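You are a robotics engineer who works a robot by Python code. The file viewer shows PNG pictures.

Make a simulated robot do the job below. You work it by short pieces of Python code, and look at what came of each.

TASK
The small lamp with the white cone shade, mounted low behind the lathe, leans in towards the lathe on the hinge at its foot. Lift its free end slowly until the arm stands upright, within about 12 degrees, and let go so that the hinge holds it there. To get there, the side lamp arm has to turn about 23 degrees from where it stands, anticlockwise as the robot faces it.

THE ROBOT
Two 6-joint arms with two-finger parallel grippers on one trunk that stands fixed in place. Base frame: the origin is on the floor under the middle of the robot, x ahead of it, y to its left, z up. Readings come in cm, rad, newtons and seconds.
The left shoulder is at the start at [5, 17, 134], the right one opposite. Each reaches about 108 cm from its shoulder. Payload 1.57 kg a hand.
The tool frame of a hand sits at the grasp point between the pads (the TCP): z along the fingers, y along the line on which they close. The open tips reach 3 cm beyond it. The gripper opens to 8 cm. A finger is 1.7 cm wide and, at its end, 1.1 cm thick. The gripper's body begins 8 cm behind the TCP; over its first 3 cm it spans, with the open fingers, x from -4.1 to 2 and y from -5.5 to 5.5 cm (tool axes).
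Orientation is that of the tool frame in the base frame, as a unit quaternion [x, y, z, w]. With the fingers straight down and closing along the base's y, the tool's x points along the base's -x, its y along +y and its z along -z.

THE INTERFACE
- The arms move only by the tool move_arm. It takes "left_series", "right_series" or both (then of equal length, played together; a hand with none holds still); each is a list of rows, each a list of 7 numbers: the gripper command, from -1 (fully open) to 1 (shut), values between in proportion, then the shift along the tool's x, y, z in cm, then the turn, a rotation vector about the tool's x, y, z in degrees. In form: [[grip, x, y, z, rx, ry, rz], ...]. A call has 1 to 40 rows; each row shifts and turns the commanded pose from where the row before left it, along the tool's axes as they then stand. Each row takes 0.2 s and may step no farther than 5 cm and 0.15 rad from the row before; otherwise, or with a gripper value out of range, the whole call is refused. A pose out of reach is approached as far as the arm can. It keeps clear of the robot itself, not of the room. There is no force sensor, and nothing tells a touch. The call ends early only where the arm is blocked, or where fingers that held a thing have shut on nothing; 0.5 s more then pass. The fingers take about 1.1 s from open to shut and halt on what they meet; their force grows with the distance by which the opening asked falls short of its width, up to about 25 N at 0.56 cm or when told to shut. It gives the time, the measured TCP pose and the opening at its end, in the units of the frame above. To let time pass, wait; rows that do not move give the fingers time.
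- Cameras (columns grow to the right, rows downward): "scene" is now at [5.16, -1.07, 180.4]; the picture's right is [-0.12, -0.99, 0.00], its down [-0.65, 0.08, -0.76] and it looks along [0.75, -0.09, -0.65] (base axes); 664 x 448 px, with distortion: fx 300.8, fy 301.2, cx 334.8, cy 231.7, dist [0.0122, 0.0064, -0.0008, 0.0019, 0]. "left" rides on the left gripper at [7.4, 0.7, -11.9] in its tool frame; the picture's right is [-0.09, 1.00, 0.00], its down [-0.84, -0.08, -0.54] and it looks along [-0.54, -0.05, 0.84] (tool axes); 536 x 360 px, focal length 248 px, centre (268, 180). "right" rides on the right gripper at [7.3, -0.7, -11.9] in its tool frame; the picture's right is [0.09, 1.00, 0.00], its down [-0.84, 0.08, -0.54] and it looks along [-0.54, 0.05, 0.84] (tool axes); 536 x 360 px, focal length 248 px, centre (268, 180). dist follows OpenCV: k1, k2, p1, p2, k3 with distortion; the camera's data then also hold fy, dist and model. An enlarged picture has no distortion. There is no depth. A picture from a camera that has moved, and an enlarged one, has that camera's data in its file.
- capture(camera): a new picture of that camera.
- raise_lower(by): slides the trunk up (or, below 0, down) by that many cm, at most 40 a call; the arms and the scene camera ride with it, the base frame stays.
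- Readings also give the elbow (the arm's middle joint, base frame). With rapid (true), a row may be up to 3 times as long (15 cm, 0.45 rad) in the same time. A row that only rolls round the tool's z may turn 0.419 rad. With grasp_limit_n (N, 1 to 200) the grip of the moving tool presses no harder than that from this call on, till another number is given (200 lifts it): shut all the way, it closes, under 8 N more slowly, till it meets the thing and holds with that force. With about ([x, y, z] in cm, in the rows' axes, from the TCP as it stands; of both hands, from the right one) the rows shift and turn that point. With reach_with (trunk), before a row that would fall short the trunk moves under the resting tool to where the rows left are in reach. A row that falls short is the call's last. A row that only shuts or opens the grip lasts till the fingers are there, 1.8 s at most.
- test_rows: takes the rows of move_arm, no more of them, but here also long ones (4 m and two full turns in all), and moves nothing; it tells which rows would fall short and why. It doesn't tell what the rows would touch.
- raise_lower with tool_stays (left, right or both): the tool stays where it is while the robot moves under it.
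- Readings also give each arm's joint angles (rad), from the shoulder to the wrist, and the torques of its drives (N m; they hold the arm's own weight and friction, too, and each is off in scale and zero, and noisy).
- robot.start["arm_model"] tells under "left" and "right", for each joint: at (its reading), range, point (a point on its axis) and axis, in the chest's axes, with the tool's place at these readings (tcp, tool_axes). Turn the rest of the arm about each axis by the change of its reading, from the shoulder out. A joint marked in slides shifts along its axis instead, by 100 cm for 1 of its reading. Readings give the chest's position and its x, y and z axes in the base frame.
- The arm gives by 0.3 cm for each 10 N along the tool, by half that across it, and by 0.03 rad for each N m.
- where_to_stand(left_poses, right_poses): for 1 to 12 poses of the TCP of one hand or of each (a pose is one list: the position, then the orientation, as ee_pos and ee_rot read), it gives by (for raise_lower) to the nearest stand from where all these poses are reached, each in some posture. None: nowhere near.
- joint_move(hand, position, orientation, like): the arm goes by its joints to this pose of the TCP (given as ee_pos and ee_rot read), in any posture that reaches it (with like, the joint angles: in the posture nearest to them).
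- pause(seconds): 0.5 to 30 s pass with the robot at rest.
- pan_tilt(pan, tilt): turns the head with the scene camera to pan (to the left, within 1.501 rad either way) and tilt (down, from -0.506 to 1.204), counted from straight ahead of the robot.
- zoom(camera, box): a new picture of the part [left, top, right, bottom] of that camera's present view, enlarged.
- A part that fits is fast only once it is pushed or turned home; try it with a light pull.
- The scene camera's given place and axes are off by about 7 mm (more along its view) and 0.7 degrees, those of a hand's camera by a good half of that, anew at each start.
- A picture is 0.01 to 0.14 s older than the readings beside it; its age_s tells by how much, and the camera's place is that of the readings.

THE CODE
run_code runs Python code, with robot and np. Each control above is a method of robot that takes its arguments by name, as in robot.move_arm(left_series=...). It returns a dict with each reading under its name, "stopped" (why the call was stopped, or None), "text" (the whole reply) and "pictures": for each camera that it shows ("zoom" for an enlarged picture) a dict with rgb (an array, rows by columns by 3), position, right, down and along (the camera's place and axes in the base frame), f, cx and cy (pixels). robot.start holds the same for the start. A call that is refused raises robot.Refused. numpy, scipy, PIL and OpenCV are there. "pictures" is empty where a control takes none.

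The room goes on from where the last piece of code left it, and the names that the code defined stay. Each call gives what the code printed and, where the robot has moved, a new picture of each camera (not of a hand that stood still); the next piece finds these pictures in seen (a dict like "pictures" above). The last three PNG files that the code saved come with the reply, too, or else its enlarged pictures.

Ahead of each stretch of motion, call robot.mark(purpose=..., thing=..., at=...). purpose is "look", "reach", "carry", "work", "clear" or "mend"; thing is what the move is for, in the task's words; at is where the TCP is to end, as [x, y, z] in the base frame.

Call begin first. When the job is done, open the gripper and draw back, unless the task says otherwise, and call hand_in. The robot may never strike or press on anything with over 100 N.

Request:
begin()

```text
The code runs in /workdir/runs/start0.
time: 0.0
left_ee_pos: [79.33, 17.03, 111.84]
left_ee_rot: [-0.001, 1.0, 0.0, -0.002]
left_grip_width: 8.01
left_joint angles: [0.0, 0.0, 0.157, 0.185, 0.0, -1.571, 0.0]
left_joint torques: [-0.01, 0.04, -0.31, 0.41, -0.02, -0.02, -0.01]
left_elbow: [68.98, 17.06, 133.91]
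right_ee_pos: [73.69, -16.03, 111.8]
right_ee_rot: [-0.001, 1.0, 0.0, 0.0]
right_grip_width: 7.99
right_joint angles: [-0.014, 0.0, 0.127, 0.159, 0.0, -1.571, 0.012]
right_joint torques: [0.22, -0.03, -0.18, 0.36, 0.01, -0.01, -0.01]
right_elbow: [63.68, -15.93, 134.16]
trunk travel left (down, up): [-84.5, 12.5]
chest position: [0.05, 0.05, 133.9]
chest axes: [[1.0, 0.0004, -0.0008], [-0.0004, 1.0, 0.0], [0.0008, 0.0, 1.0]]
head pan, tilt: [-0.119, 0.71]
at 0 s; pictures: scene, right, left
```

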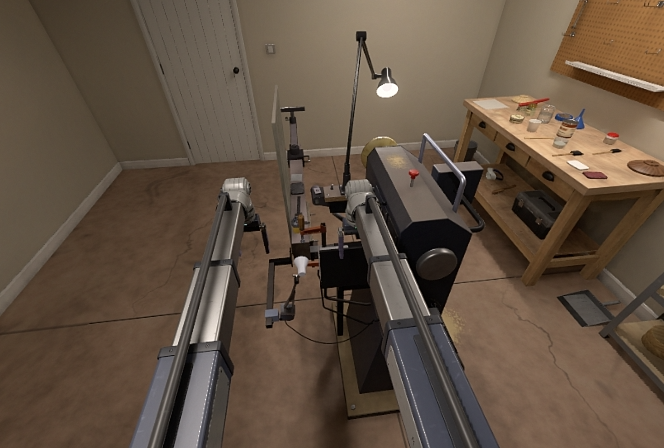

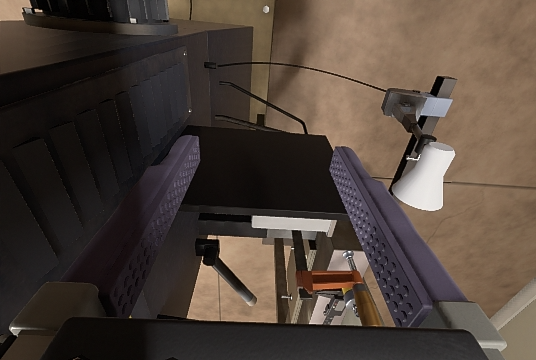

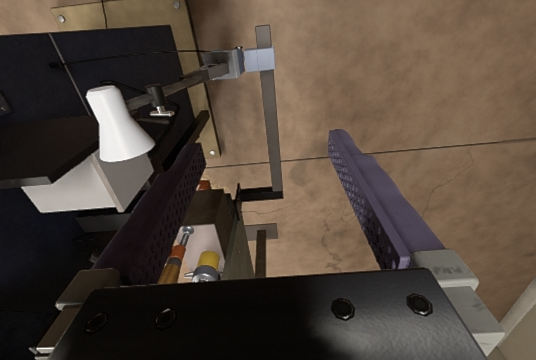

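```python
import json
from PIL import Image
print({k:v for k,v in robot.start.items() if k not in('pictures','text')})
P0=robot.start['pictures']
for k,p in P0.items(): print(k,{a:b for a,b in p.items() if a!='rgb'})
zs=robot.zoom(camera='scene',box=[250,240,350,340])['pictures']['zoom']
zl=robot.zoom(camera='left',box=[70,10,300,180])['pictures']['zoom']
zr=robot.zoom(camera='right',box=[350,65,490,220])['pictures']['zoom']
for p in (zs,zl,zr): print(p['rgb'].shape,{a:b for a,b in p.items() if a!='rgb'})
```

```text
{'stopped': None, 'time': 0.0, 'left_ee_pos': [79.33, 17.03, 111.84], 'left_ee_rot': [-0.001, 1.0, 0.0, -0.002], 'left_grip_width': 8.01, 'left_joint angles': [0.0, 0.0, 0.157, 0.185, 0.0, -1.571, 0.0], 'left_joint torques': [-0.01, 0.04, -0.31, 0.41, -0.02, -0.02, -0.01], 'left_elbow': [68.98, 17.06, 133.91], 'right_ee_pos': [73.69, -16.03, 111.8], 'right_ee_rot': [-0.001, 1.0, 0.0, 0.0], 'right_grip_width': 7.99, 'right_joint angles': [-0.014, 0.0, 0.127, 0.159, 0.0, -1.571, 0.012], 'right_joint torques': [0.22, -0.03, -0.18, 0.36, 0.01, -0.01, -0.01], 'right_elbow': [63.68, -15.93, 134.16], 'trunk travel left (down, up)': [-84.5, 12.5], 'chest position': [0.05, 0.05, 133.9], 'chest axes': [[1.0, 0.0004, -0.0008], [-0.0004, 1.0, 0.0], [0.0008, 0.0, 1.0]], 'head pan, tilt': [-0.119, 0.71], 'arm_model': {'left': {'at': [0.0, 0.0, 0.15673, 0.1857, 0.0, -1.57097, 0.0], 'range': [[-1.8675, 1.8675], [0.0, 0.0], [0.0, 0.24435], [0.0, 0.24435], [-2.86234, 2.86234], [-2.00713, 2.00713], [-3.00197, 3.00197]], 'point': [[4.9, 17.0, -10.93], [4.89, 17.0, 0.07], [48.56, 17.0, 0.11], [69.14, 17.0, 0.13], [69.14, 17.0, 0.13], [79.14, 17.0, 0.14], [79.15, 17.0, -6.36]], 'axis': [[-0.0008, 0.0, 1.0], [0.0, 0.0, 0.0], [1.0, 0.0, 0.0009], [1.0, 0.0, 0.0009], [-1.0, 0.0, -0.0009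], [0.0, -1.0, -0.0001], [-0.0008, -0.0001, 1.0]], 'slides': [False, False, True, True, False, False, False], 'tcp': [79.16, 17.0, -21.86], 'tool_axes': [[-1.0, 0.0, -0.0008], [0.0, 1.0, 0.0001], [0.0008, 0.0001, -1.0]]}, 'right': {'at': [-0.01344, 0.0, 0.12671, 0.15935, 0.0, -1.57062, 0.01292], 'range': [[-1.8675, 1.8675], [0.0, 0.0], [0.0, 0.24435], [0.0, 0.24435], [-2.86234, 2.86234], [-2.00713, 2.00713], [-3.00197, 3.00197]], 'point': [[4.9, -17.0, -10.93], [4.89, -17.0, 0.07], [45.56, -16.46, 0.11], [63.5, -16.22, 0.12], [63.5, -16.22, 0.12], [73.5, -16.08, 0.13], [73.51, -16.08, -6.37]], 'axis': [[0.0008, 0.0, -1.0], [0.0, 0.0, 0.0], [0.9999, 0.0134, 0.0009], [0.9999, 0.0134, 0.0009], [0.9999, 0.0134, 0.0009], [0.0134, -0.9999, -0.0001], [0.001, 0.0001, -1.0]], 'slides': [False, False, True, True, False, False, False], 'tcp': [73.52, -16.08, -21.87], 'tool_axes': [[-1.0, -0.0005, -0.001], [-0.0005, 1.0, 0.0001], [0.001, 0.0001, -1.0]]}}}
scene {'position': array([  5.16,  -1.07, 180.4 ]), 'right': array([-1.182e-01, -9.930e-01,  1.000e-04]), 'down': array([-0.6477,  0.077 , -0.758 ]), 'along': array([ 0.7527, -0.0896, -0.6523]), 'f': 300.8, 'cx': 334.8, 'cy': 231.7, 'fy': 301.2, 'dist': array([ 0.0122,  0.0064, -0.0008,  0.0019,  0.    ]), 'model': 'radial', 'age_s': 0.04}
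right {'position': array([ 66.37, -16.82, 123.64]), 'right': array([-9.200e-02,  9.958e-01, -2.000e-04]), 'down': array([0.8367, 0.0774, 0.5422]), 'along': array([ 0.5399,  0.0497, -0.8402]), 'f': 248.1, 'cx': 268.0, 'cy': 180.0, 'age_s': 0.036}
left {'position': array([ 72.  ,  17.63, 123.69]), 'right': array([ 9.200e-02,  9.958e-01, -3.000e-04]), 'down': array([ 0.8378, -0.0772,  0.5404]), 'along': array([ 0.5381, -0.0499, -0.8414]), 'f': 248.1, 'cx': 268.0, 'cy': 180.0, 'age_s': 0.041}
(447, 664, 3) {'position': array([  5.16,  -1.07, 180.4 ]), 'right': array([-1.182e-01, -9.930e-01,  1.000e-04]), 'down': array([-0.6477,  0.077 , -0.758 ]), 'along': array([ 0.7527, -0.0896, -0.6523]), 'f': 1347.9, 'cx': 488.0, 'cy': -37.4, 'age_s': 0.04}
(360, 536, 3) {'position': array([ 72.  ,  17.63, 123.69]), 'right': array([ 9.200e-02,  9.958e-01, -3.000e-04]), 'down': array([ 0.8378, -0.0772,  0.5404]), 'along': array([ 0.5381, -0.0499, -0.8414]), 'f': 525.4, 'cx': 443.8, 'cy': 360.0, 'age_s': 0.041}
(360, 536, 3) {'position': array([ 66.37, -16.82, 123.64]), 'right': array([-9.200e-02,  9.958e-01, -2.000e-04]), 'down': array([0.8367, 0.0774, 0.5422]), 'along': array([ 0.5399,  0.0497, -0.8402]), 'f': 576.3, 'cx': -85.0, 'cy': 267.1, 'age_s': 0.036}
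at 0 s; pictures: 002_zoom.png, 003_zoom.png, 004_zoom.png
```

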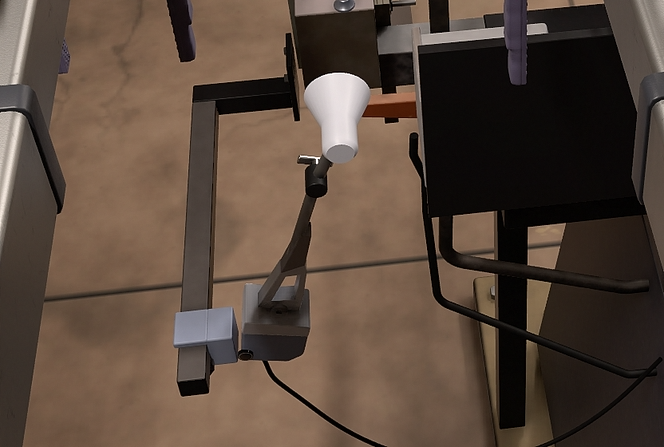

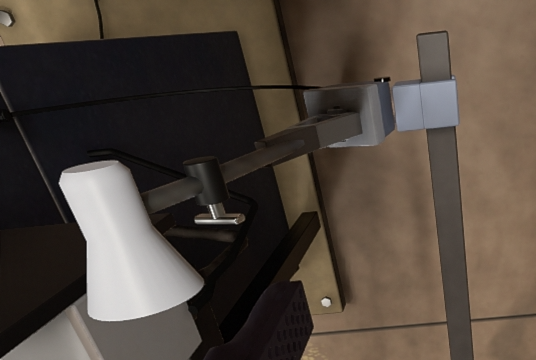

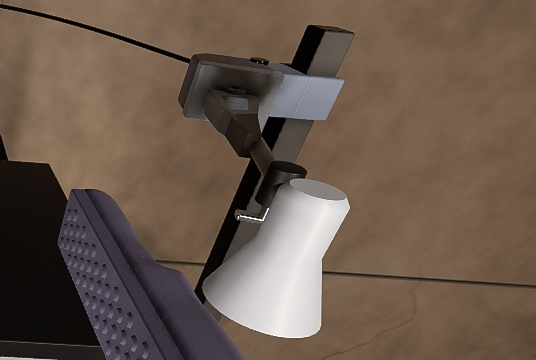

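```python
zs2=robot.zoom(camera='scene',box=[265,250,325,325])['pictures']['zoom']
zl2=robot.zoom(camera='left',box=[120,35,260,125])['pictures']['zoom']
zr2=robot.zoom(camera='right',box=[370,80,470,170])['pictures']['zoom']
for n,p in zip('slr',(zs2,zl2,zr2)):
    print(p['rgb'].shape,p['f'],p['cx'],p['cy'])
    a=(np.clip((p['rgb']/255.)**0.6,0,1)*255).astype('uint8')
    Image.fromarray(a).resize((a.shape[1]*2,a.shape[0]*2),Image.LANCZOS).save(f'a_{n}.png')
```

```text
(447, 664, 3) 1795.7 569.6 -109.3
(360, 536, 3) 949.9 566.6 562.9
(360, 536, 3) 992.4 -340.0 400.0
at 0 s; pictures: a_s.png, a_l.png, a_r.png
```

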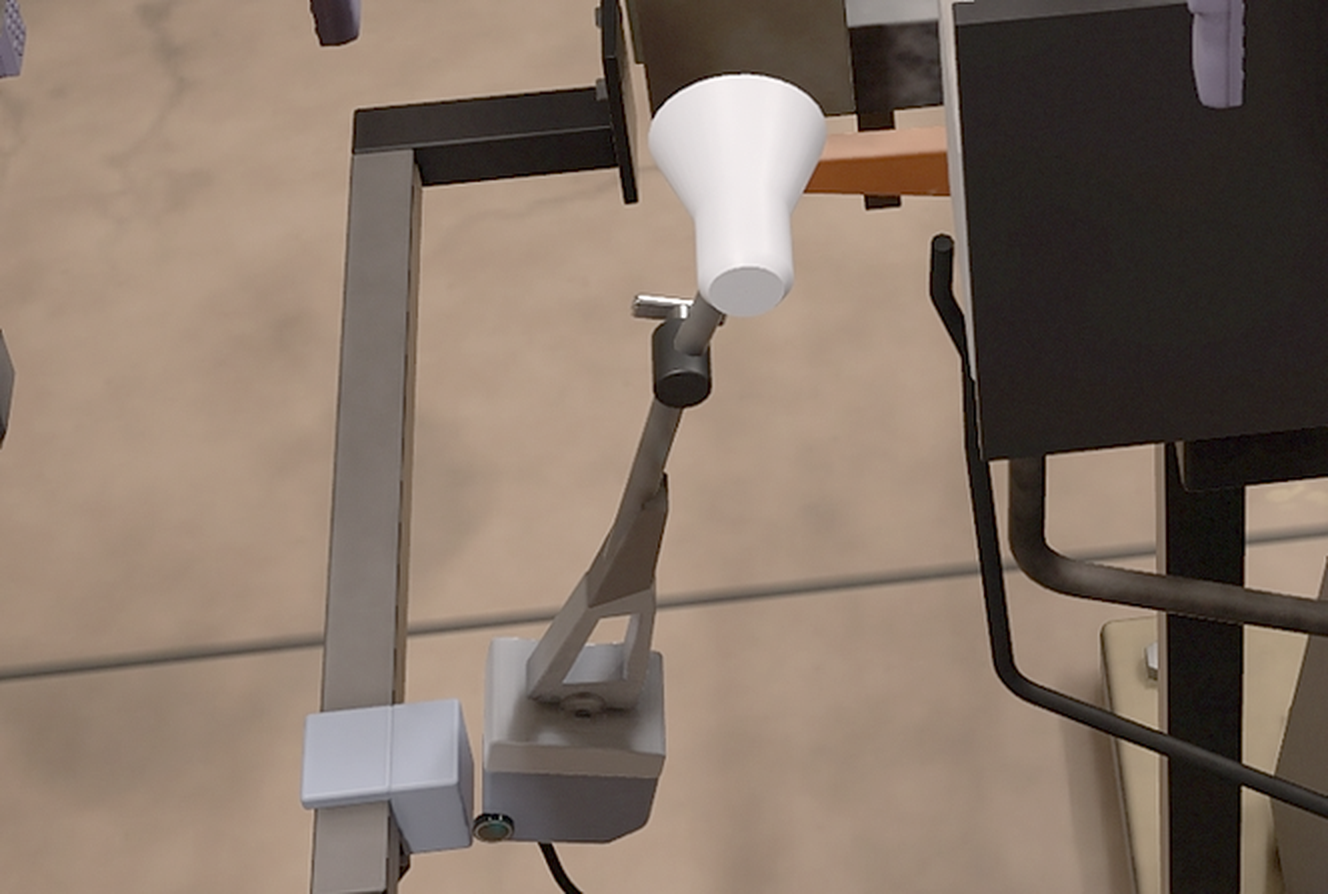

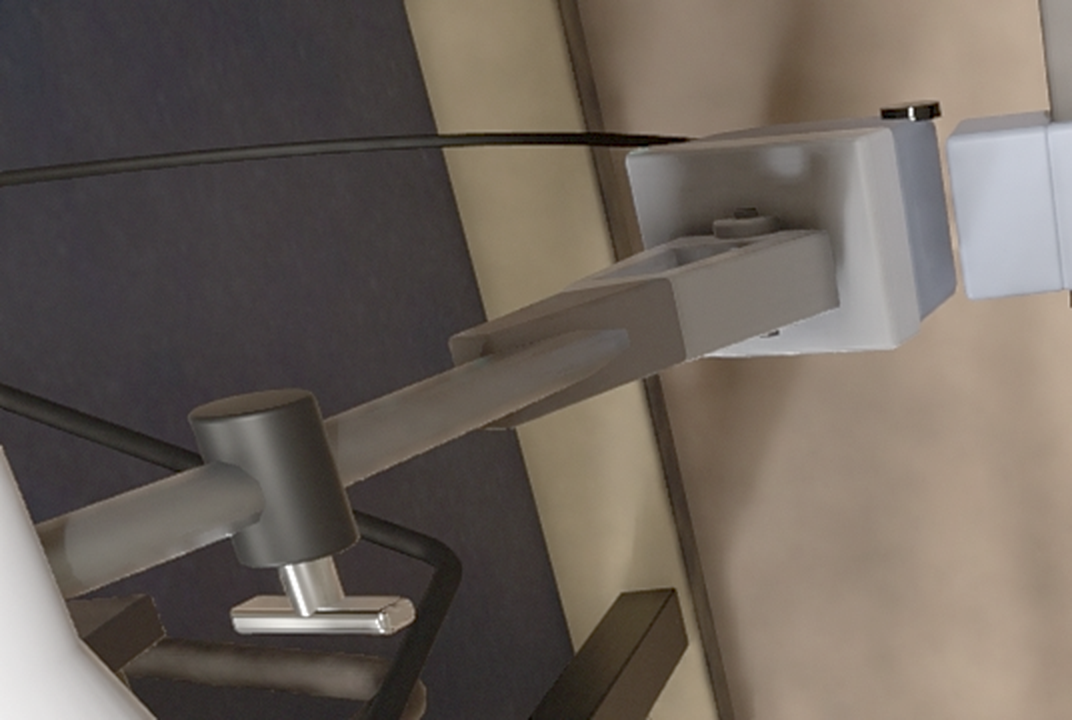

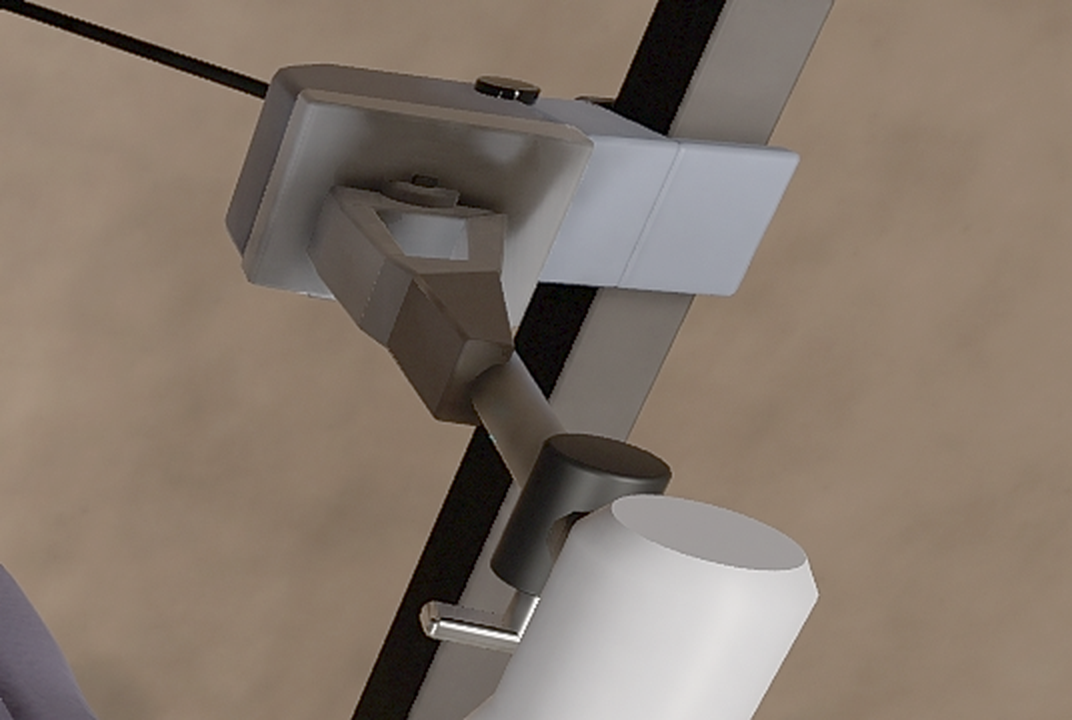

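```python
np.set_printoptions(precision=2,suppress=True)
def ray(p,u,v,s=1):
    u=(u+0.5)/s-0.5; v=(v+0.5)/s-0.5
    d=np.array(p['along'])+np.array(p['right'])*(u-p['cx'])/p['f']+np.array(p['down'])*(v-p['cy'])/p.get('fy',p['f'])
    return np.array(p['position']),d/np.linalg.norm(d)
def tri(rs):
    A=np.zeros((3,3));b=np.zeros(3)
    for o,d in rs:
        M=np.eye(3)-np.outer(d,d);A+=M;b+=M@o
    x=np.linalg.solve(A,b)
    return x,np.array([np.linalg.norm(np.cross(x-o,d)) for o,d in rs])
def proj(p,X,s=1):
    d=np.array(X)-p['position'];z=d@p['along']
    return np.array([(p['cx']+p['f']*(d@p['right'])/z+.5)*s-.5,(p['cy']+p.get('fy',p['f'])*(d@p['down'])/z+.5)*s-.5])
pts={
'bolt':[ray(zs2,583,711,2),ray(zl2,746,211,2),ray(zr2,424,180,2)],
'elbowface':[ray(zs2,684,389,2),ray(zl2,250,404,2),ray(zr2,609,456,2)],
'cap':[ray(zs2,747,290,2),ray(zl,90,166),ray(zr2,709,532,2)],
'button':[ray(zs2,493,828,2),ray(zl2,910,106,2),ray(zr2,507,86,2)],
'Tend':[ray(zs2,723,316,2),ray(zl2,233,617,2),ray(zr2,425,620,2)],
'bluecorner':[ray(zs2,303,803,2),ray(zl,456,78),ray(zr2,799,152,2)],
'bluecornerfar':[ray(zs2,306,716,2),ray(zl,458,125),ray(zr2,735,294,2)],
'railend':[ray(zs,177,381),ray(zl,447,32),ray(zr,354,34)],
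}
for k,r in pts.items(): print(k,*tri(r),' hands only',*tri(r[1:]))
print('railfar',*tri([ray(zs,193,101),ray(P0['left'],282,191)]))
print('T+',*tri([ray(zs2,636,307,2),ray(zl2,405,615,2)]))
z=robot.zoom(camera='scene',box=[220,170,400,350])
```

```text
bolt [76.63  8.85 79.38] [0.32 0.1  0.37]  hands only [76.58  8.86 78.84] [0.13 0.13]
elbowface [76.86  4.3  95.  ] [0.25 0.07 0.24]  hands only [76.81  4.28 94.76] [0.08 0.08]
cap [ 75.78   2.06 100.42] [0.26 0.09 0.21]  hands only [ 75.71   2.04 100.22] [0.05 0.05]
button [75.24 12.21 75.39] [0.3  0.09 0.37]  hands only [75.18 12.23 74.86] [0.16 0.16]
Tend [80.    2.89 94.63] [0.28 0.06 0.24]  hands only [79.96  2.77 94.44] [0.04 0.04]
bluecorner [75.63 18.21 77.43] [0.24 0.07 0.31]  hands only [75.59 18.26 77.04] [0.15 0.15]
bluecornerfar [78.94 18.19 77.61] [0.27 0.14 0.32]  hands only [78.9  18.15 77.35] [0.19 0.19]
railend [72.5  17.82 76.74] [0.28 0.12 0.36]  hands only [72.43 17.83 76.34] [0.2 0.2]
railfar [103.37  17.72  79.62] [0.09 0.09]
T+ [80.    5.79 95.58] [0.14 0.14]
at 0 s; pictures: 008_zoom.png
```

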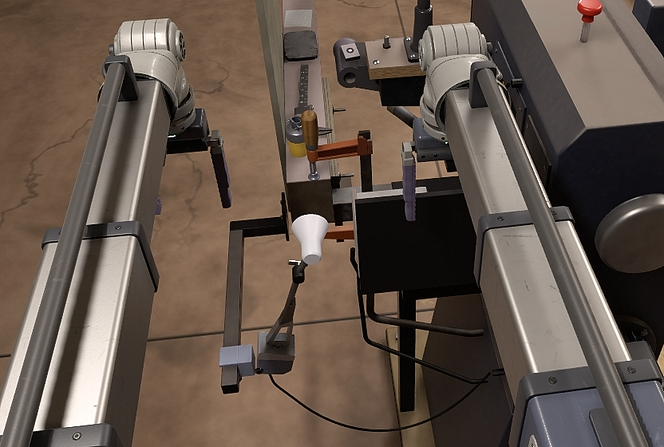

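```python
def sv(p,n,g=0.6,s=2):
    a=(np.clip((p['rgb']/255.)**g,0,1)*255).astype('uint8')
    Image.fromarray(a).resize((a.shape[1]*s,a.shape[0]*s),Image.LANCZOS).save(n)
for k,r in {'base near -y':[ray(zs2,664,755,2),ray(zl2,628,153,2),ray(zr2,303,95,2)],
'base near +y':[ray(zs2,486,742,2),ray(zl2,862,133,2),ray(zr2,590,142,2)],
'base far +y':[ray(zs2,492,639,2),ray(zl2,895,347,2)],
'base far -y':[ray(zs2,661,653,2),ray(zr2,247,280,2)]}.items(): print(k,*tri(r))
zs3=robot.zoom(camera='scene',box=[260,295,305,330])['pictures']['zoom']
zl3=robot.zoom(camera='left',box=[200,35,285,90])['pictures']['zoom']
zr3=robot.zoom(camera='right',box=[378,75,460,130])['pictures']['zoom']
for n,p in zip('slr',(zs3,zl3,zr3)):
    print(p['f'],p['cx'],p['cy']); sv(p,f'b_{n}.png')
```

```text
base near -y [75.42  6.26 78.08] [0.41 0.13 0.47]
base near +y [75.35 11.76 80.06] [0.39 0.04 0.39]
base far +y [79.41 11.83 80.54] [0.03 0.03]
base far -y [79.38  6.2  78.45] [0.33 0.33]
3849.7 1001.7 -809.6
1564.5 428.8 920.9
1621.8 -719.0 686.6
at 0 s; pictures: b_s.png, b_l.png, b_r.png
```

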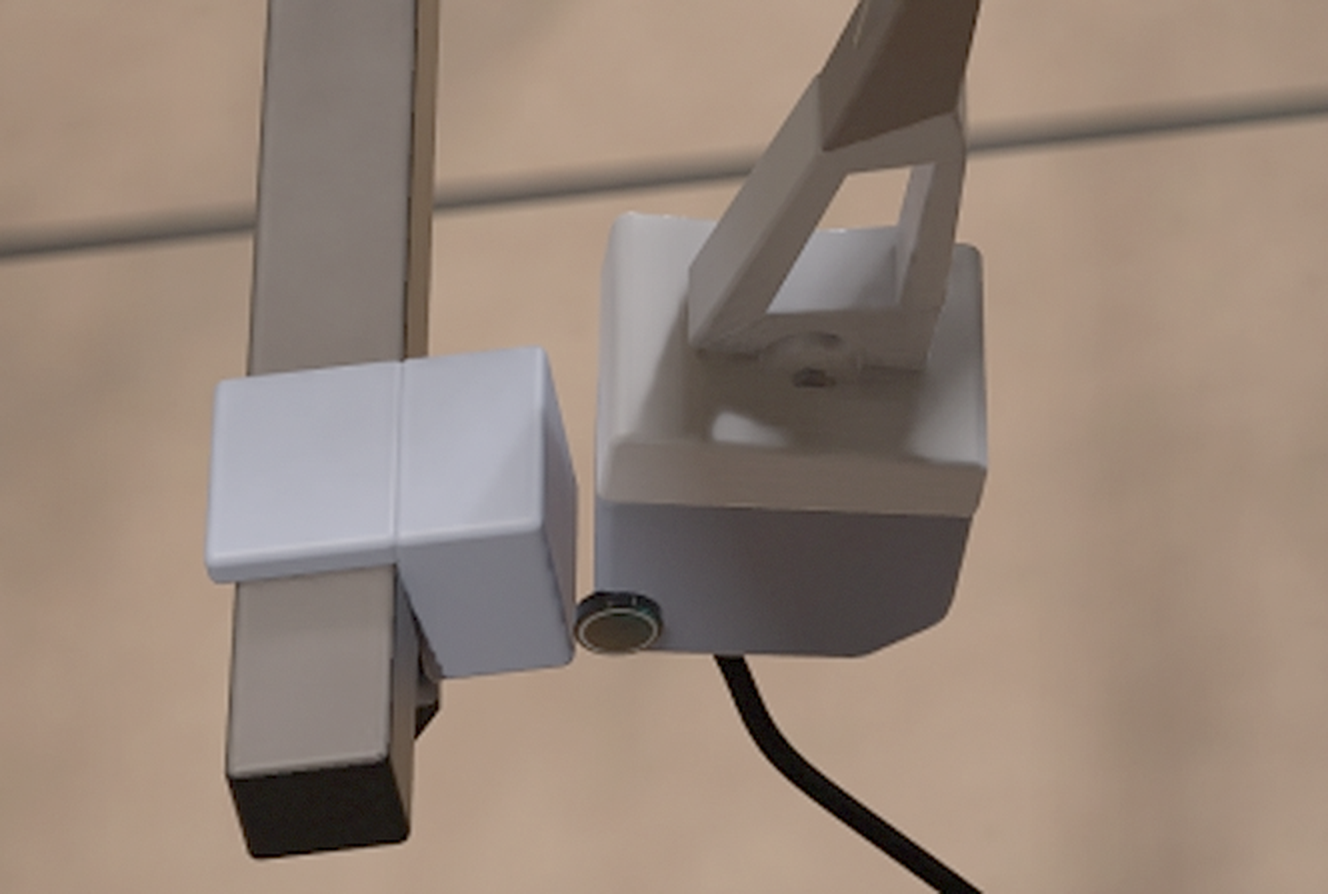

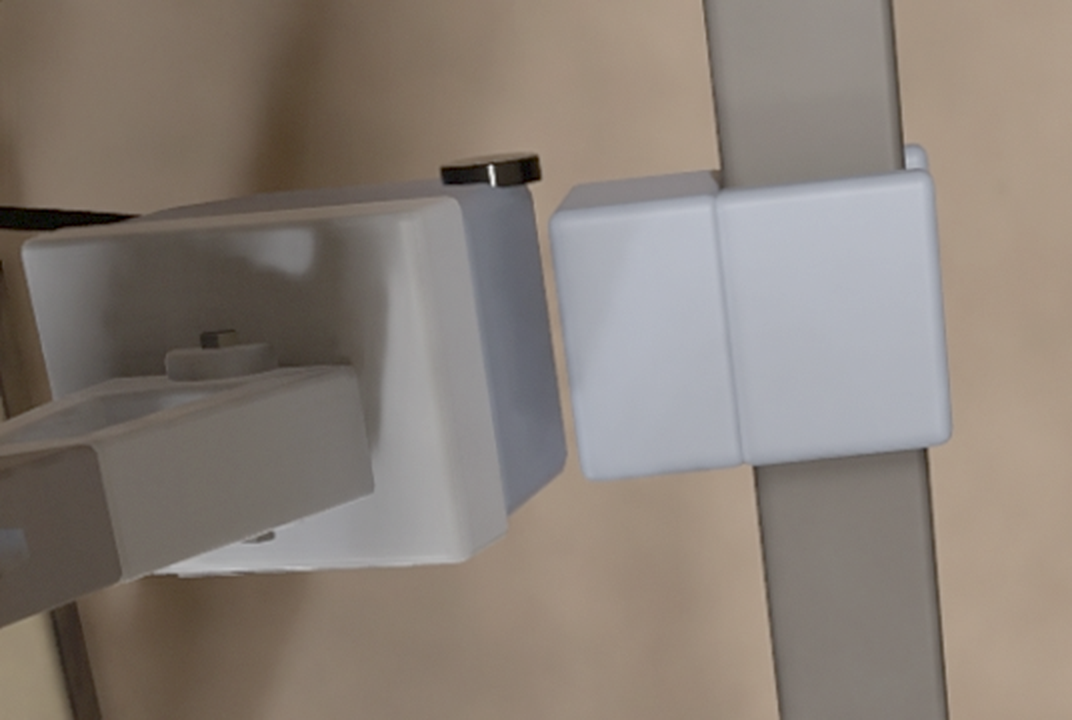

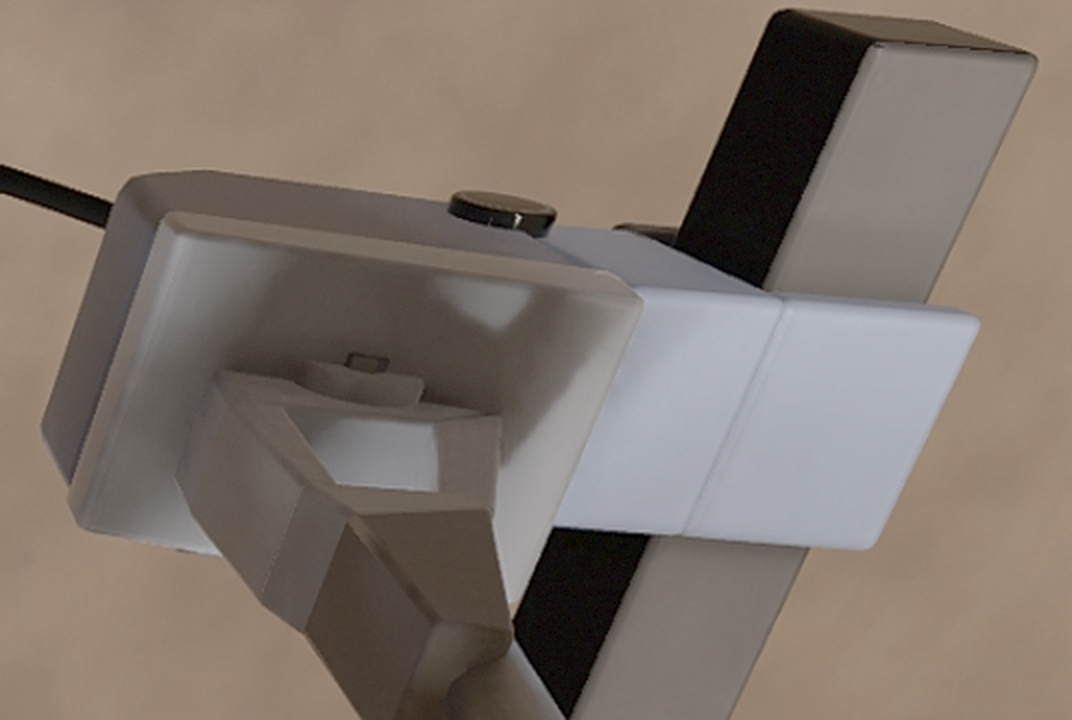

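```python
zs4=robot.zoom(camera='scene',box=[290,180,480,320])['pictures']['zoom']
sv(zs4,'c_s.png',0.5); sv(P0['left'],'c_l.png',0.5); sv(P0['right'],'c_r.png',0.5)
```

```text
at 0 s; pictures: c_s.png, c_l.png, c_r.png
```

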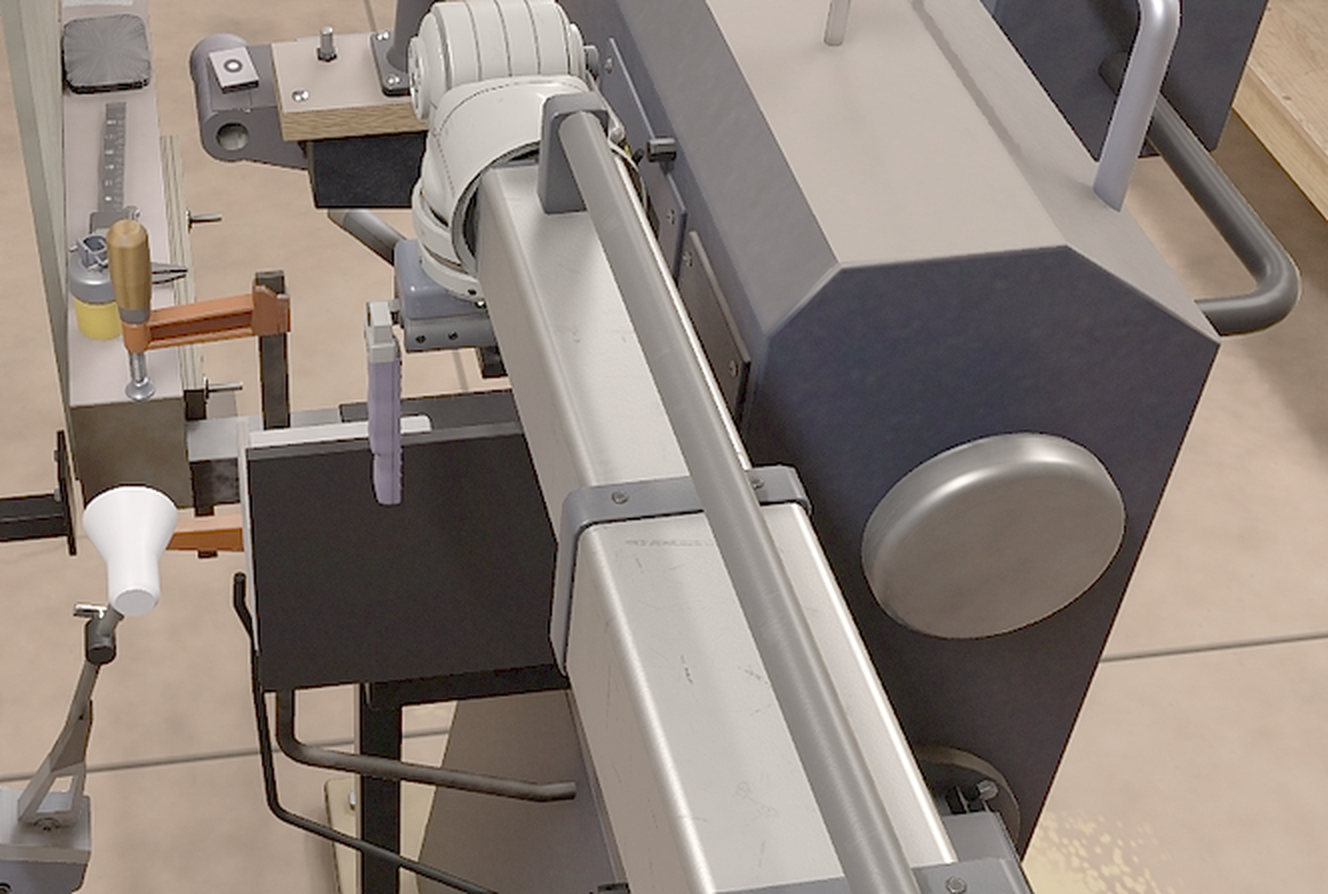

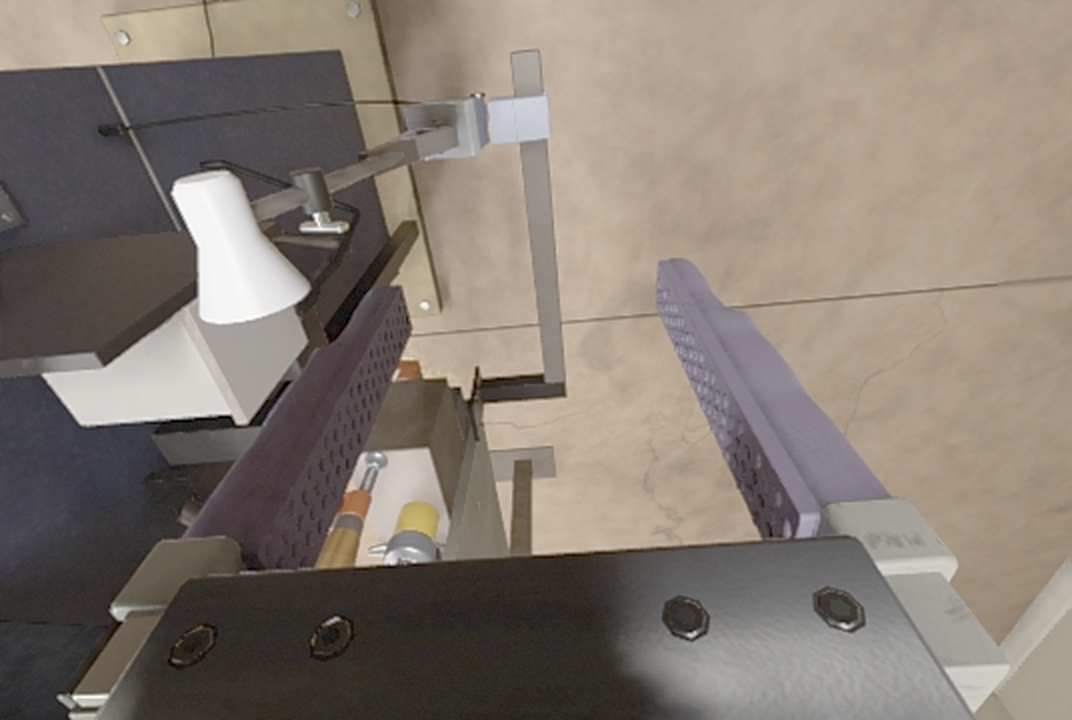

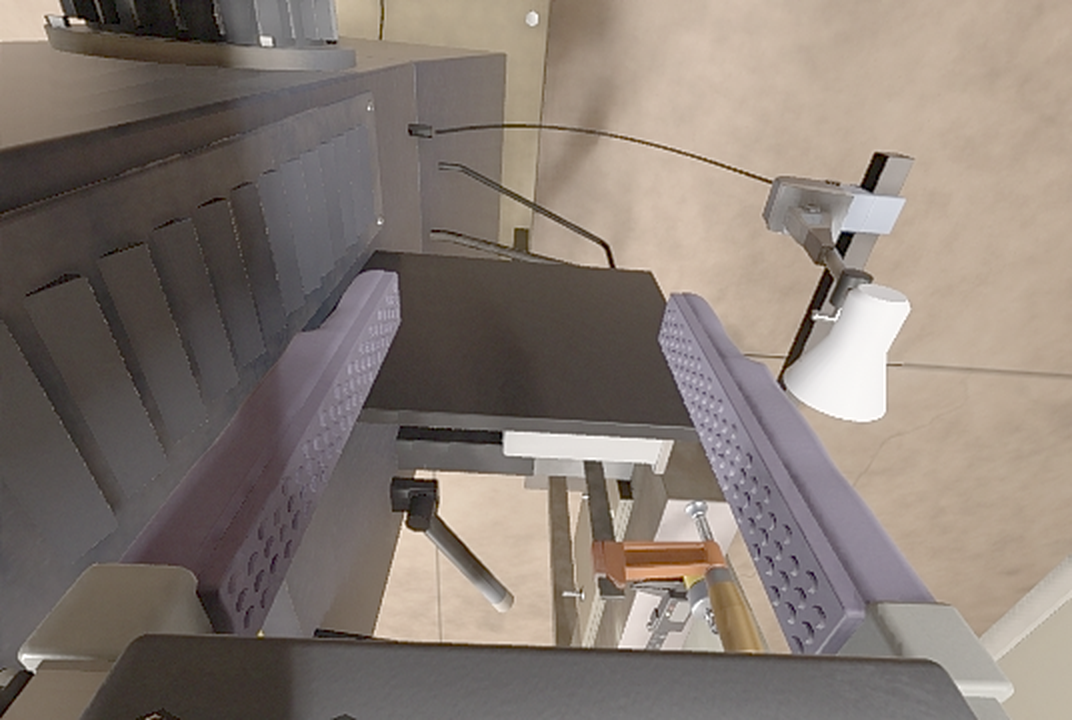

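```python
L0,R0=P0['left'],P0['right']
print('plate top',*tri([ray(zs4,247,448,2),ray(L0,97,354,2)]))
print('plate bottom',*tri([ray(zs4,261,691,2),ray(R0,651,271,2)]))
print('white box top',*tri([ray(zs4,428,417,2),ray(R0,505,456,2),ray(L0,80,424,2)]))
print('clamp foot',*tri([ray(zs4,139,390,2),ray(R0,695,510,2),ray(L0,375,460,2)]))
print('cable end',*tri([ray(R0,411,130,2),ray(L0,100,131,2)]))
# headstock vertical edge: plane through right cam
o,d1=ray(R0,413,62,2);_,d2=ray(R0,0,150,2);n=np.cross(d1,d2)
os_,ds=ray(zs4,770,343,2);t=(o-os_)@n/(ds@n);print('headstock corner',os_+t*ds)
def hit(r,ax,val):
    o,d=r;return o+d*(val-o[ax])/d[ax]
print('plate top right',hit(ray(R0,365,408,2),2,101))
zs5=robot.zoom(camera='scene',box=[280,252,322,288])['pictures']['zoom']
zl5=robot.zoom(camera='left',box=[75,75,185,170])['pictures']['zoom']
zr5=robot.zoom(camera='right',box=[380,125,470,215])['pictures']['zoom']
for n,p in zip('slr',(zs5,zl5,zr5)): sv(p,f'd_{n}.png',1.0)
```

```text
plate top [ 82.92  -4.56 104.05] [0.59 0.59]
plate bottom [82.36 -5.16 83.59] [0.39 0.39]
white box top [ 91.97 -16.67  96.92] [0.38 0.11 0.43]
clamp foot [101.03   1.18  92.87] [0.51 0.21 0.45]
cable end [ 75.63 -29.39  66.04] [0.05 0.05]
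headstock corner [ 69.58 -28.54 121.77]
plate top right [ 85.09 -25.07 101.  ]
at 0 s; pictures: d_s.png, d_l.png, d_r.png
```

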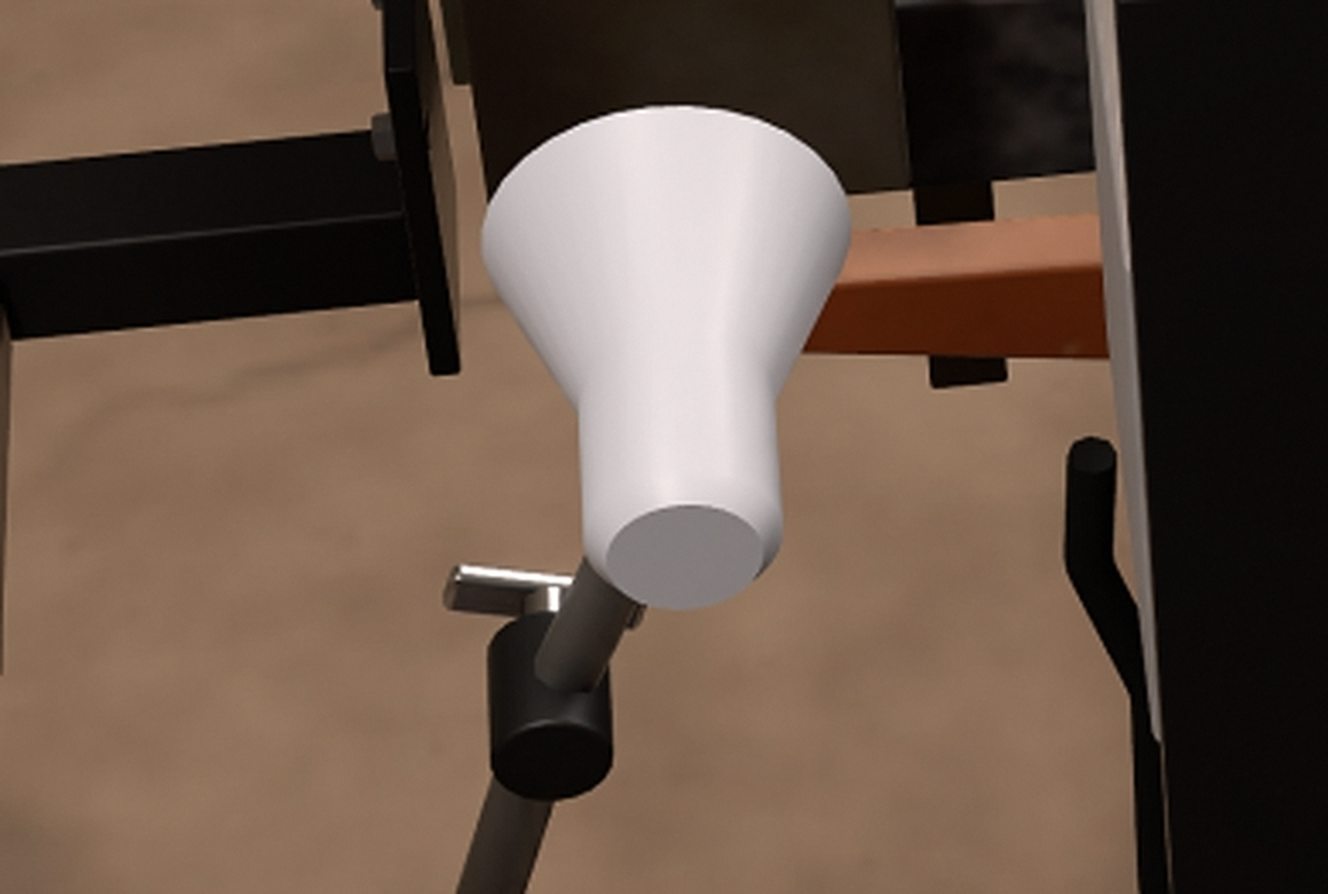

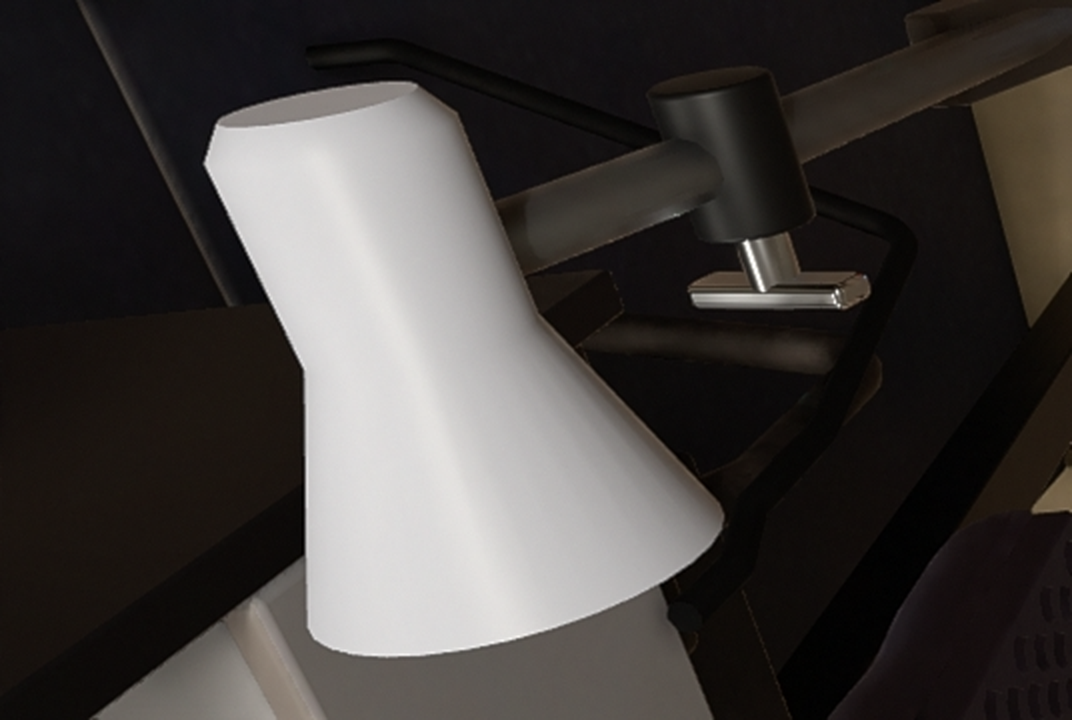

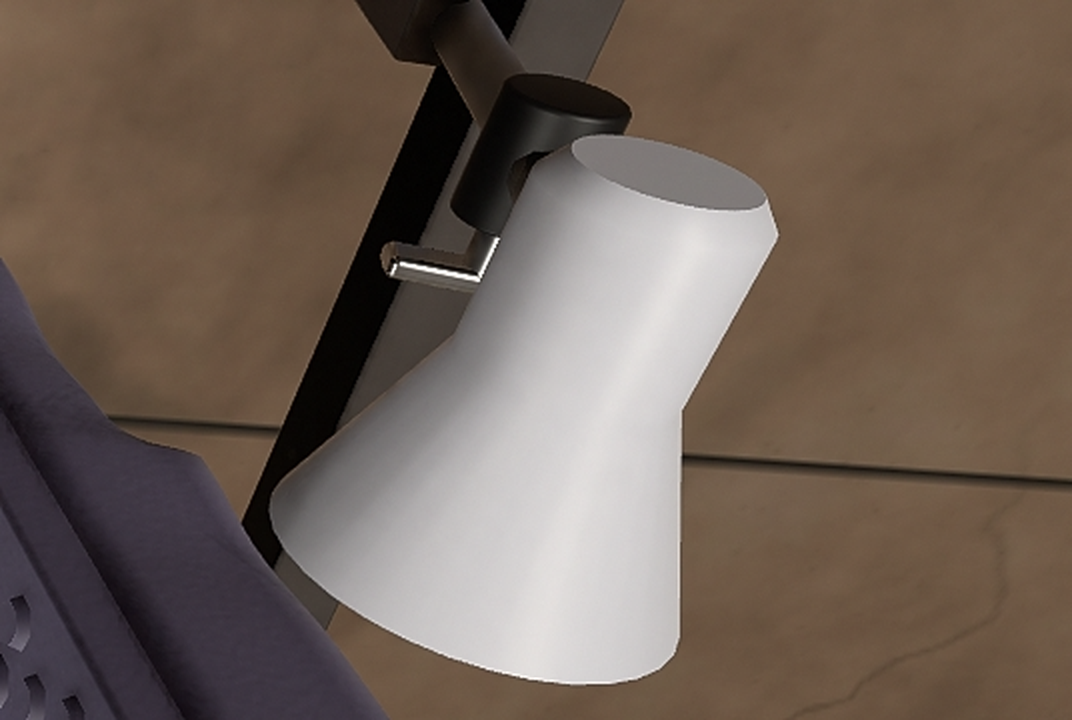

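```python
cap,e=tri([ray(zs5,685,556,2),ray(zl5,317,105,2),ray(zr5,669,173,2)]);print('cap',cap,e)
nk,e=tri([ray(zs5,677,400,2),ray(zl5,422,343,2),ray(zr5,570,371,2)]);print('neck end',nk,e)
rim,e=tri([ray(zs5,667,228,2),ray(zl5,515,571,2),ray(zr5,476,570,2)]);print('rim',rim,e)
print('neck dia',198/2/zs5['f']*((nk-zs5['position'])@zs5['along']),'rim dia',369/2/zs5['f']*((rim-zs5['position'])@zs5['along']))
from scipy.spatial.transform import Rotation as Ro, Slerp
Rdown=Ro.from_quat([0,1,0,0])
def rows_from(p,R,path):
    rows=[];p=np.array(p,float)
    for g,q,Q in path:
        rows.append([float(g),*map(float,R.inv().apply(np.array(q)-p)),*map(float,np.degrees((R.inv()*Q).as_rotvec()))]);p=np.array(q,float);R=Q
    return rows
S=robot.start
pl,Rl=np.array(S['left_ee_pos']),Ro.from_quat(S['left_ee_rot'])
G=np.array([77.8,2.1,100.3])
for tilt in (0,10,20):
    Rg=Ro.from_euler('x',tilt,degrees=True)*Rdown
    print(tilt,Rg.apply([0,0,1]))
    print(robot.test_rows(left_series=rows_from(pl,Rl,[(-1,G,Rg)]))['text'])
    print(robot.where_to_stand(left_poses=[[*G,*Rg.as_quat()]])['text'])
```

```text
cap [ 75.8    2.07 100.4 ] [0.24 0.06 0.21]
neck end [ 78.75   2.09 100.42] [0.24 0.08 0.19]
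rim [ 81.97   2.09 100.59] [0.27 0.14 0.16]
neck dia 2.8432851002618778 rim dia 5.4133666492471795
0 [ 0.  0. -1.]
left hand would fall short: row 1 (row 1: the arm can't take that pose from this posture; short by 18.8 cm and 0.0 rad; no clear posture reaches the last pose from here; with reach_with the robot looks for a place from which the rows are in reach)
by: None
10 [ 0.    0.17 -0.98]
left hand would fall short: row 1 (row 1: the arm can't take that pose from this posture; short by 18.8 cm and 0.175 rad; no clear posture reaches the last pose from here; with reach_with the robot looks for a place from which the rows are in reach)
by: None
20 [ 0.    0.34 -0.94]
left hand would fall short: row 1 (row 1: the arm can't take that pose from this posture; short by 18.8 cm and 0.349 rad; no clear posture reaches the last pose from here; with reach_with the robot looks for a place from which the rows are in reach)
by: None
at 0 s; pictures: scene
```

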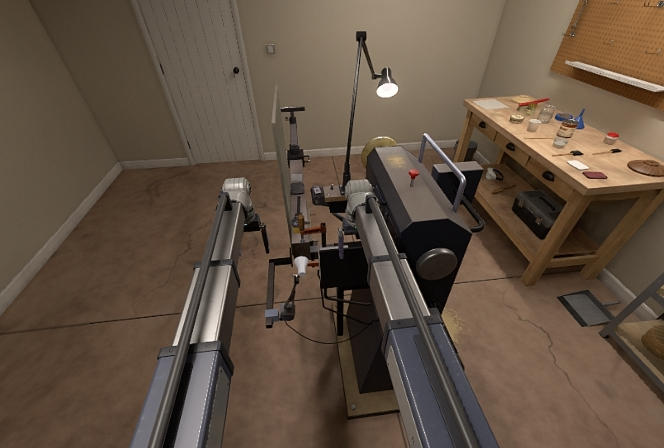

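```python
pr,Rr=np.array(S['right_ee_pos']),Ro.from_quat(S['right_ee_rot'])
def T(path,hand='left'):
    r=robot.test_rows(**{hand+'_series':rows_from(pl if hand=='left' else pr,Rl if hand=='left' else Rr,path)})
    return r['text']
Rx=lambda a:Ro.from_euler('x',a,degrees=True)
Ry=lambda a:Ro.from_euler('y',a,degrees=True)
Rz=lambda a:Ro.from_euler('z',a,degrees=True)
for q,Q in [([77.6,2.1,111.84],Rdown),([77.6,8,111.84],Rdown),([79.3,17,110],Rdown),([79.3,17,108],Rdown),([79.3,17,105],Rdown),([79.3,17,100.4],Rdown),([77.6,2.1,112.2],Rx(10)*Rdown),([77.6,2.1,113.2],Rx(20)*Rdown),([77.6,12,112.2],Rx(-10)*Rdown)]:
    print(q,Q.apply([0,0,1]),T([(-1,q,Q)]))
    print('   ',robot.where_to_stand(left_poses=[[*q,*Q.as_quat()]])['text'])
```

```text
[77.6, 2.1, 111.84] [ 0.  0. -1.] every row is in reach
    by: 0.0
[77.6, 8, 111.84] [ 0.  0. -1.] every row is in reach
    by: 0.0
[79.3, 17, 110] [ 0.  0. -1.] left hand would fall short: row 1 (row 1: the arm can't take that pose from this posture; short by 1.8 cm and 0.0 rad; no clear posture reaches the last pose from here; with reach_with the robot looks for a place from which the rows are in reach)
    by: None
[79.3, 17, 108] [ 0.  0. -1.] left hand would fall short: row 1 (row 1: the arm can't take that pose from this posture; short by 3.8 cm and 0.0 rad; no clear posture reaches the last pose from here; with reach_with the robot looks for a place from which the rows are in reach)
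    by: None
[79.3, 17, 105] [ 0.  0. -1.] left hand would fall short: row 1 (row 1: the arm can't take that pose from this posture; short by 6.8 cm and 0.0 rad; no clear posture reaches the last pose from here; with reach_with the robot looks for a place from which the rows are in reach)
    by: None
[79.3, 17, 100.4] [ 0.  0. -1.] left hand would fall short: row 1 (row 1: the arm can't take that pose from this posture; short by 11.4 cm and 0.0 rad; no clear posture reaches the last pose from here; with reach_with the robot looks for a place from which the rows are in reach)
    by: None
[77.6, 2.1, 112.2] [ 0.    0.17 -0.98] every row is in reach
    by: 0.0
[77.6, 2.1, 113.2] [ 0.    0.34 -0.94] left hand would fall short: row 1 (row 1: the arm can't take that pose from this posture; short by 12.3 cm and 0.279 rad; another posture of the arm reaches the last pose; with reach_with the robot looks for a place from which the rows are in reach)
    by: 0.0
[77.6, 12, 112.2] [ 0.   -0.17 -0.98] every row is in reach
    by: 0.0
at 0 s; pictures: scene
```

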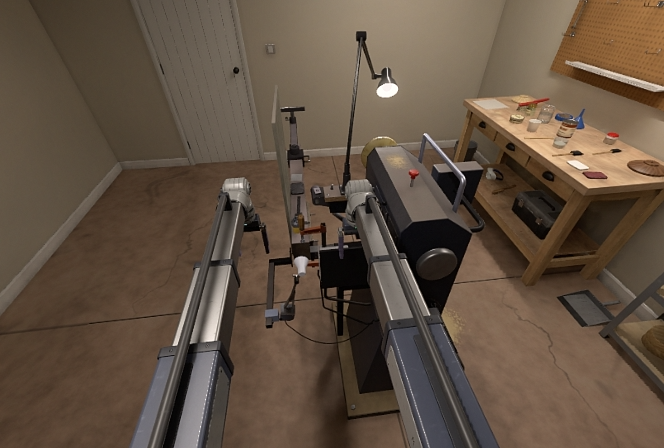

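```python
def T2(pL,pR):
    return robot.test_rows(left_series=rows_from(pl,Rl,pL),right_series=rows_from(pr,Rr,pR))['text']
for dz in (-0.5,-1,-2,-4,-8,-11.5,2):
    d=np.array([0,0,dz])
    print(dz,'both:',T2([(-1,pl+d,Rl)],[(-1,pr+d,Rr)]))
    print(dz,'left:',T([(-1,pl+d,Rl)]))
    print('   ',robot.where_to_stand(left_poses=[[*(pl+d),*Rl.as_quat()]],right_poses=[[*(pr+d),*Rr.as_quat()]])['text'])
```

```text
-0.5 both: left hand would fall short: row 1 (row 1: the arm can't take that pose from this posture; short by 0.5 cm and 0.0 rad; no clear posture reaches the last pose from here; with reach_with the robot looks for a place from which the rows are in reach)
right hand would fall short: row 1 (row 1: the arm can't take that pose from this posture; short by 0.5 cm and 0.0 rad; no clear posture reaches the last pose from here; with reach_with the robot looks for a place from which the rows are in reach)
-0.5 left: left hand would fall short: row 1 (row 1: the arm can't take that pose from this posture; short by 0.5 cm and 0.0 rad; no clear posture reaches the last pose from here; with reach_with the robot looks for a place from which the rows are in reach)
    by: None
-1 both: left hand would fall short: row 1 (row 1: the arm can't take that pose from this posture; short by 1.0 cm and 0.0 rad; no clear posture reaches the last pose from here; with reach_with the robot looks for a place from which the rows are in reach)
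right hand would fall short: row 1 (row 1: the arm can't take that pose from this posture; short by 1.0 cm and 0.0 rad; no clear posture reaches the last pose from here; with reach_with the robot looks for a place from which the rows are in reach)
-1 left: left hand would fall short: row 1 (row 1: the arm can't take that pose from this posture; short by 1.0 cm and 0.0 rad; no clear posture reaches the last pose from here; with reach_with the robot looks for a place from which the rows are in reach)
    by: None
-2 both: left hand would fall short: row 1 (row 1: the arm can't take that pose from this posture; short by 2.0 cm and 0.0 rad; no clear posture reaches the last pose from here; with reach_with the robot looks for a place from which the rows are in reach)
right hand would fall short: row 1 (row 1: the arm can't take that pose from this posture; short by 2.0 cm and 0.0 rad; no clear posture reaches the last pose from here; with reach_with the robot looks for a place from which the rows are in reach)
-2 left: left hand would fall short: row 1 (row 1: the arm can't take that pose from this posture; short by 2.0 cm and 0.0 rad; no clear posture reaches the last pose from here; with reach_with the robot looks for a place from which the rows are in reach)
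    by: None
-4 both: left hand would fall short: row 1 (row 1: the arm can't take that pose from this posture; short by 4.0 cm and 0.0 rad; no clear posture reaches the last pose from here; with reach_with the robot looks for a place from which the rows are in reach)
right hand would fall short: row 1 (row 1: the arm can't take that pose from this posture; short by 4.0 cm and 0.0 rad; no clear posture reaches the last pose from here; with reach_with the robot looks for a place from which the rows are in reach)
-4 left: left hand would fall short: row 1 (row 1: the arm can't take that pose from this posture; short by 4.0 cm and 0.0 rad; no clear posture reaches the last pose from here; with reach_with the robot looks for a place from which the rows are in reach)
    by: None
-8 both: left hand would fall short: row 1 (row 1: the arm can't take that pose from this posture; short by 8.0 cm and 0.0 rad; no clear posture reaches the last pose from here; with reach_with the robot looks for a place from which the rows are in reach)
right hand would fall short: row 1 (row 1: the arm can't take that pose from this posture; short by 8.0 cm and 0.0 rad; no clear posture reaches the last pose from here; with reach_with the robot looks for a place from which the rows are in reach)
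-8 left: left hand would fall short: row 1 (row 1: the arm can't take that pose from this posture; short by 8.0 cm and 0.0 rad; no clear posture reaches the last pose from here; with reach_with the robot looks for a place from which the rows are in reach)
    by: None
-11.5 both: left hand would fall short: row 1 (row 1: the arm can't take that pose from this posture; short by 11.5 cm and 0.0 rad; no clear posture reaches the last pose from here; with reach_with the robot looks for a place from which the rows are in reach)
right hand would fall short: row 1 (row 1: the arm can't take that pose from this posture; short by 11.5 cm and 0.0 rad; no clear posture reaches the last pose from here; with reach_with the robot looks for a place from which the rows are in reach)
-11.5 left: left hand would fall short: row 1 (row 1: the arm can't take that pose from this posture; short by 11.5 cm and 0.0 rad; no clear posture reaches the last pose from here; with reach_with the robot looks for a place from which the rows are in reach)
    by: None
2 both: left hand would fall short: row 1 (row 1: the arm can't take that pose from this posture; short by 2.0 cm and 0.0 rad; no clear posture reaches the last pose from here; with reach_with the robot looks for a place from which the rows are in reach)
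right hand would fall short: row 1 (row 1: the arm can't take that pose from this posture; short by 2.0 cm and 0.0 rad; no clear posture reaches the last pose from here; with reach_with the robot looks for a place from which the rows are in reach)
2 left: left hand would fall short: row 1 (row 1: the arm can't take that pose from this posture; short by 2.0 cm and 0.0 rad; no clear posture reaches the last pose from here; with reach_with the robot looks for a place from which the rows are in reach)
    by: None
at 0 s; pictures: scene
```

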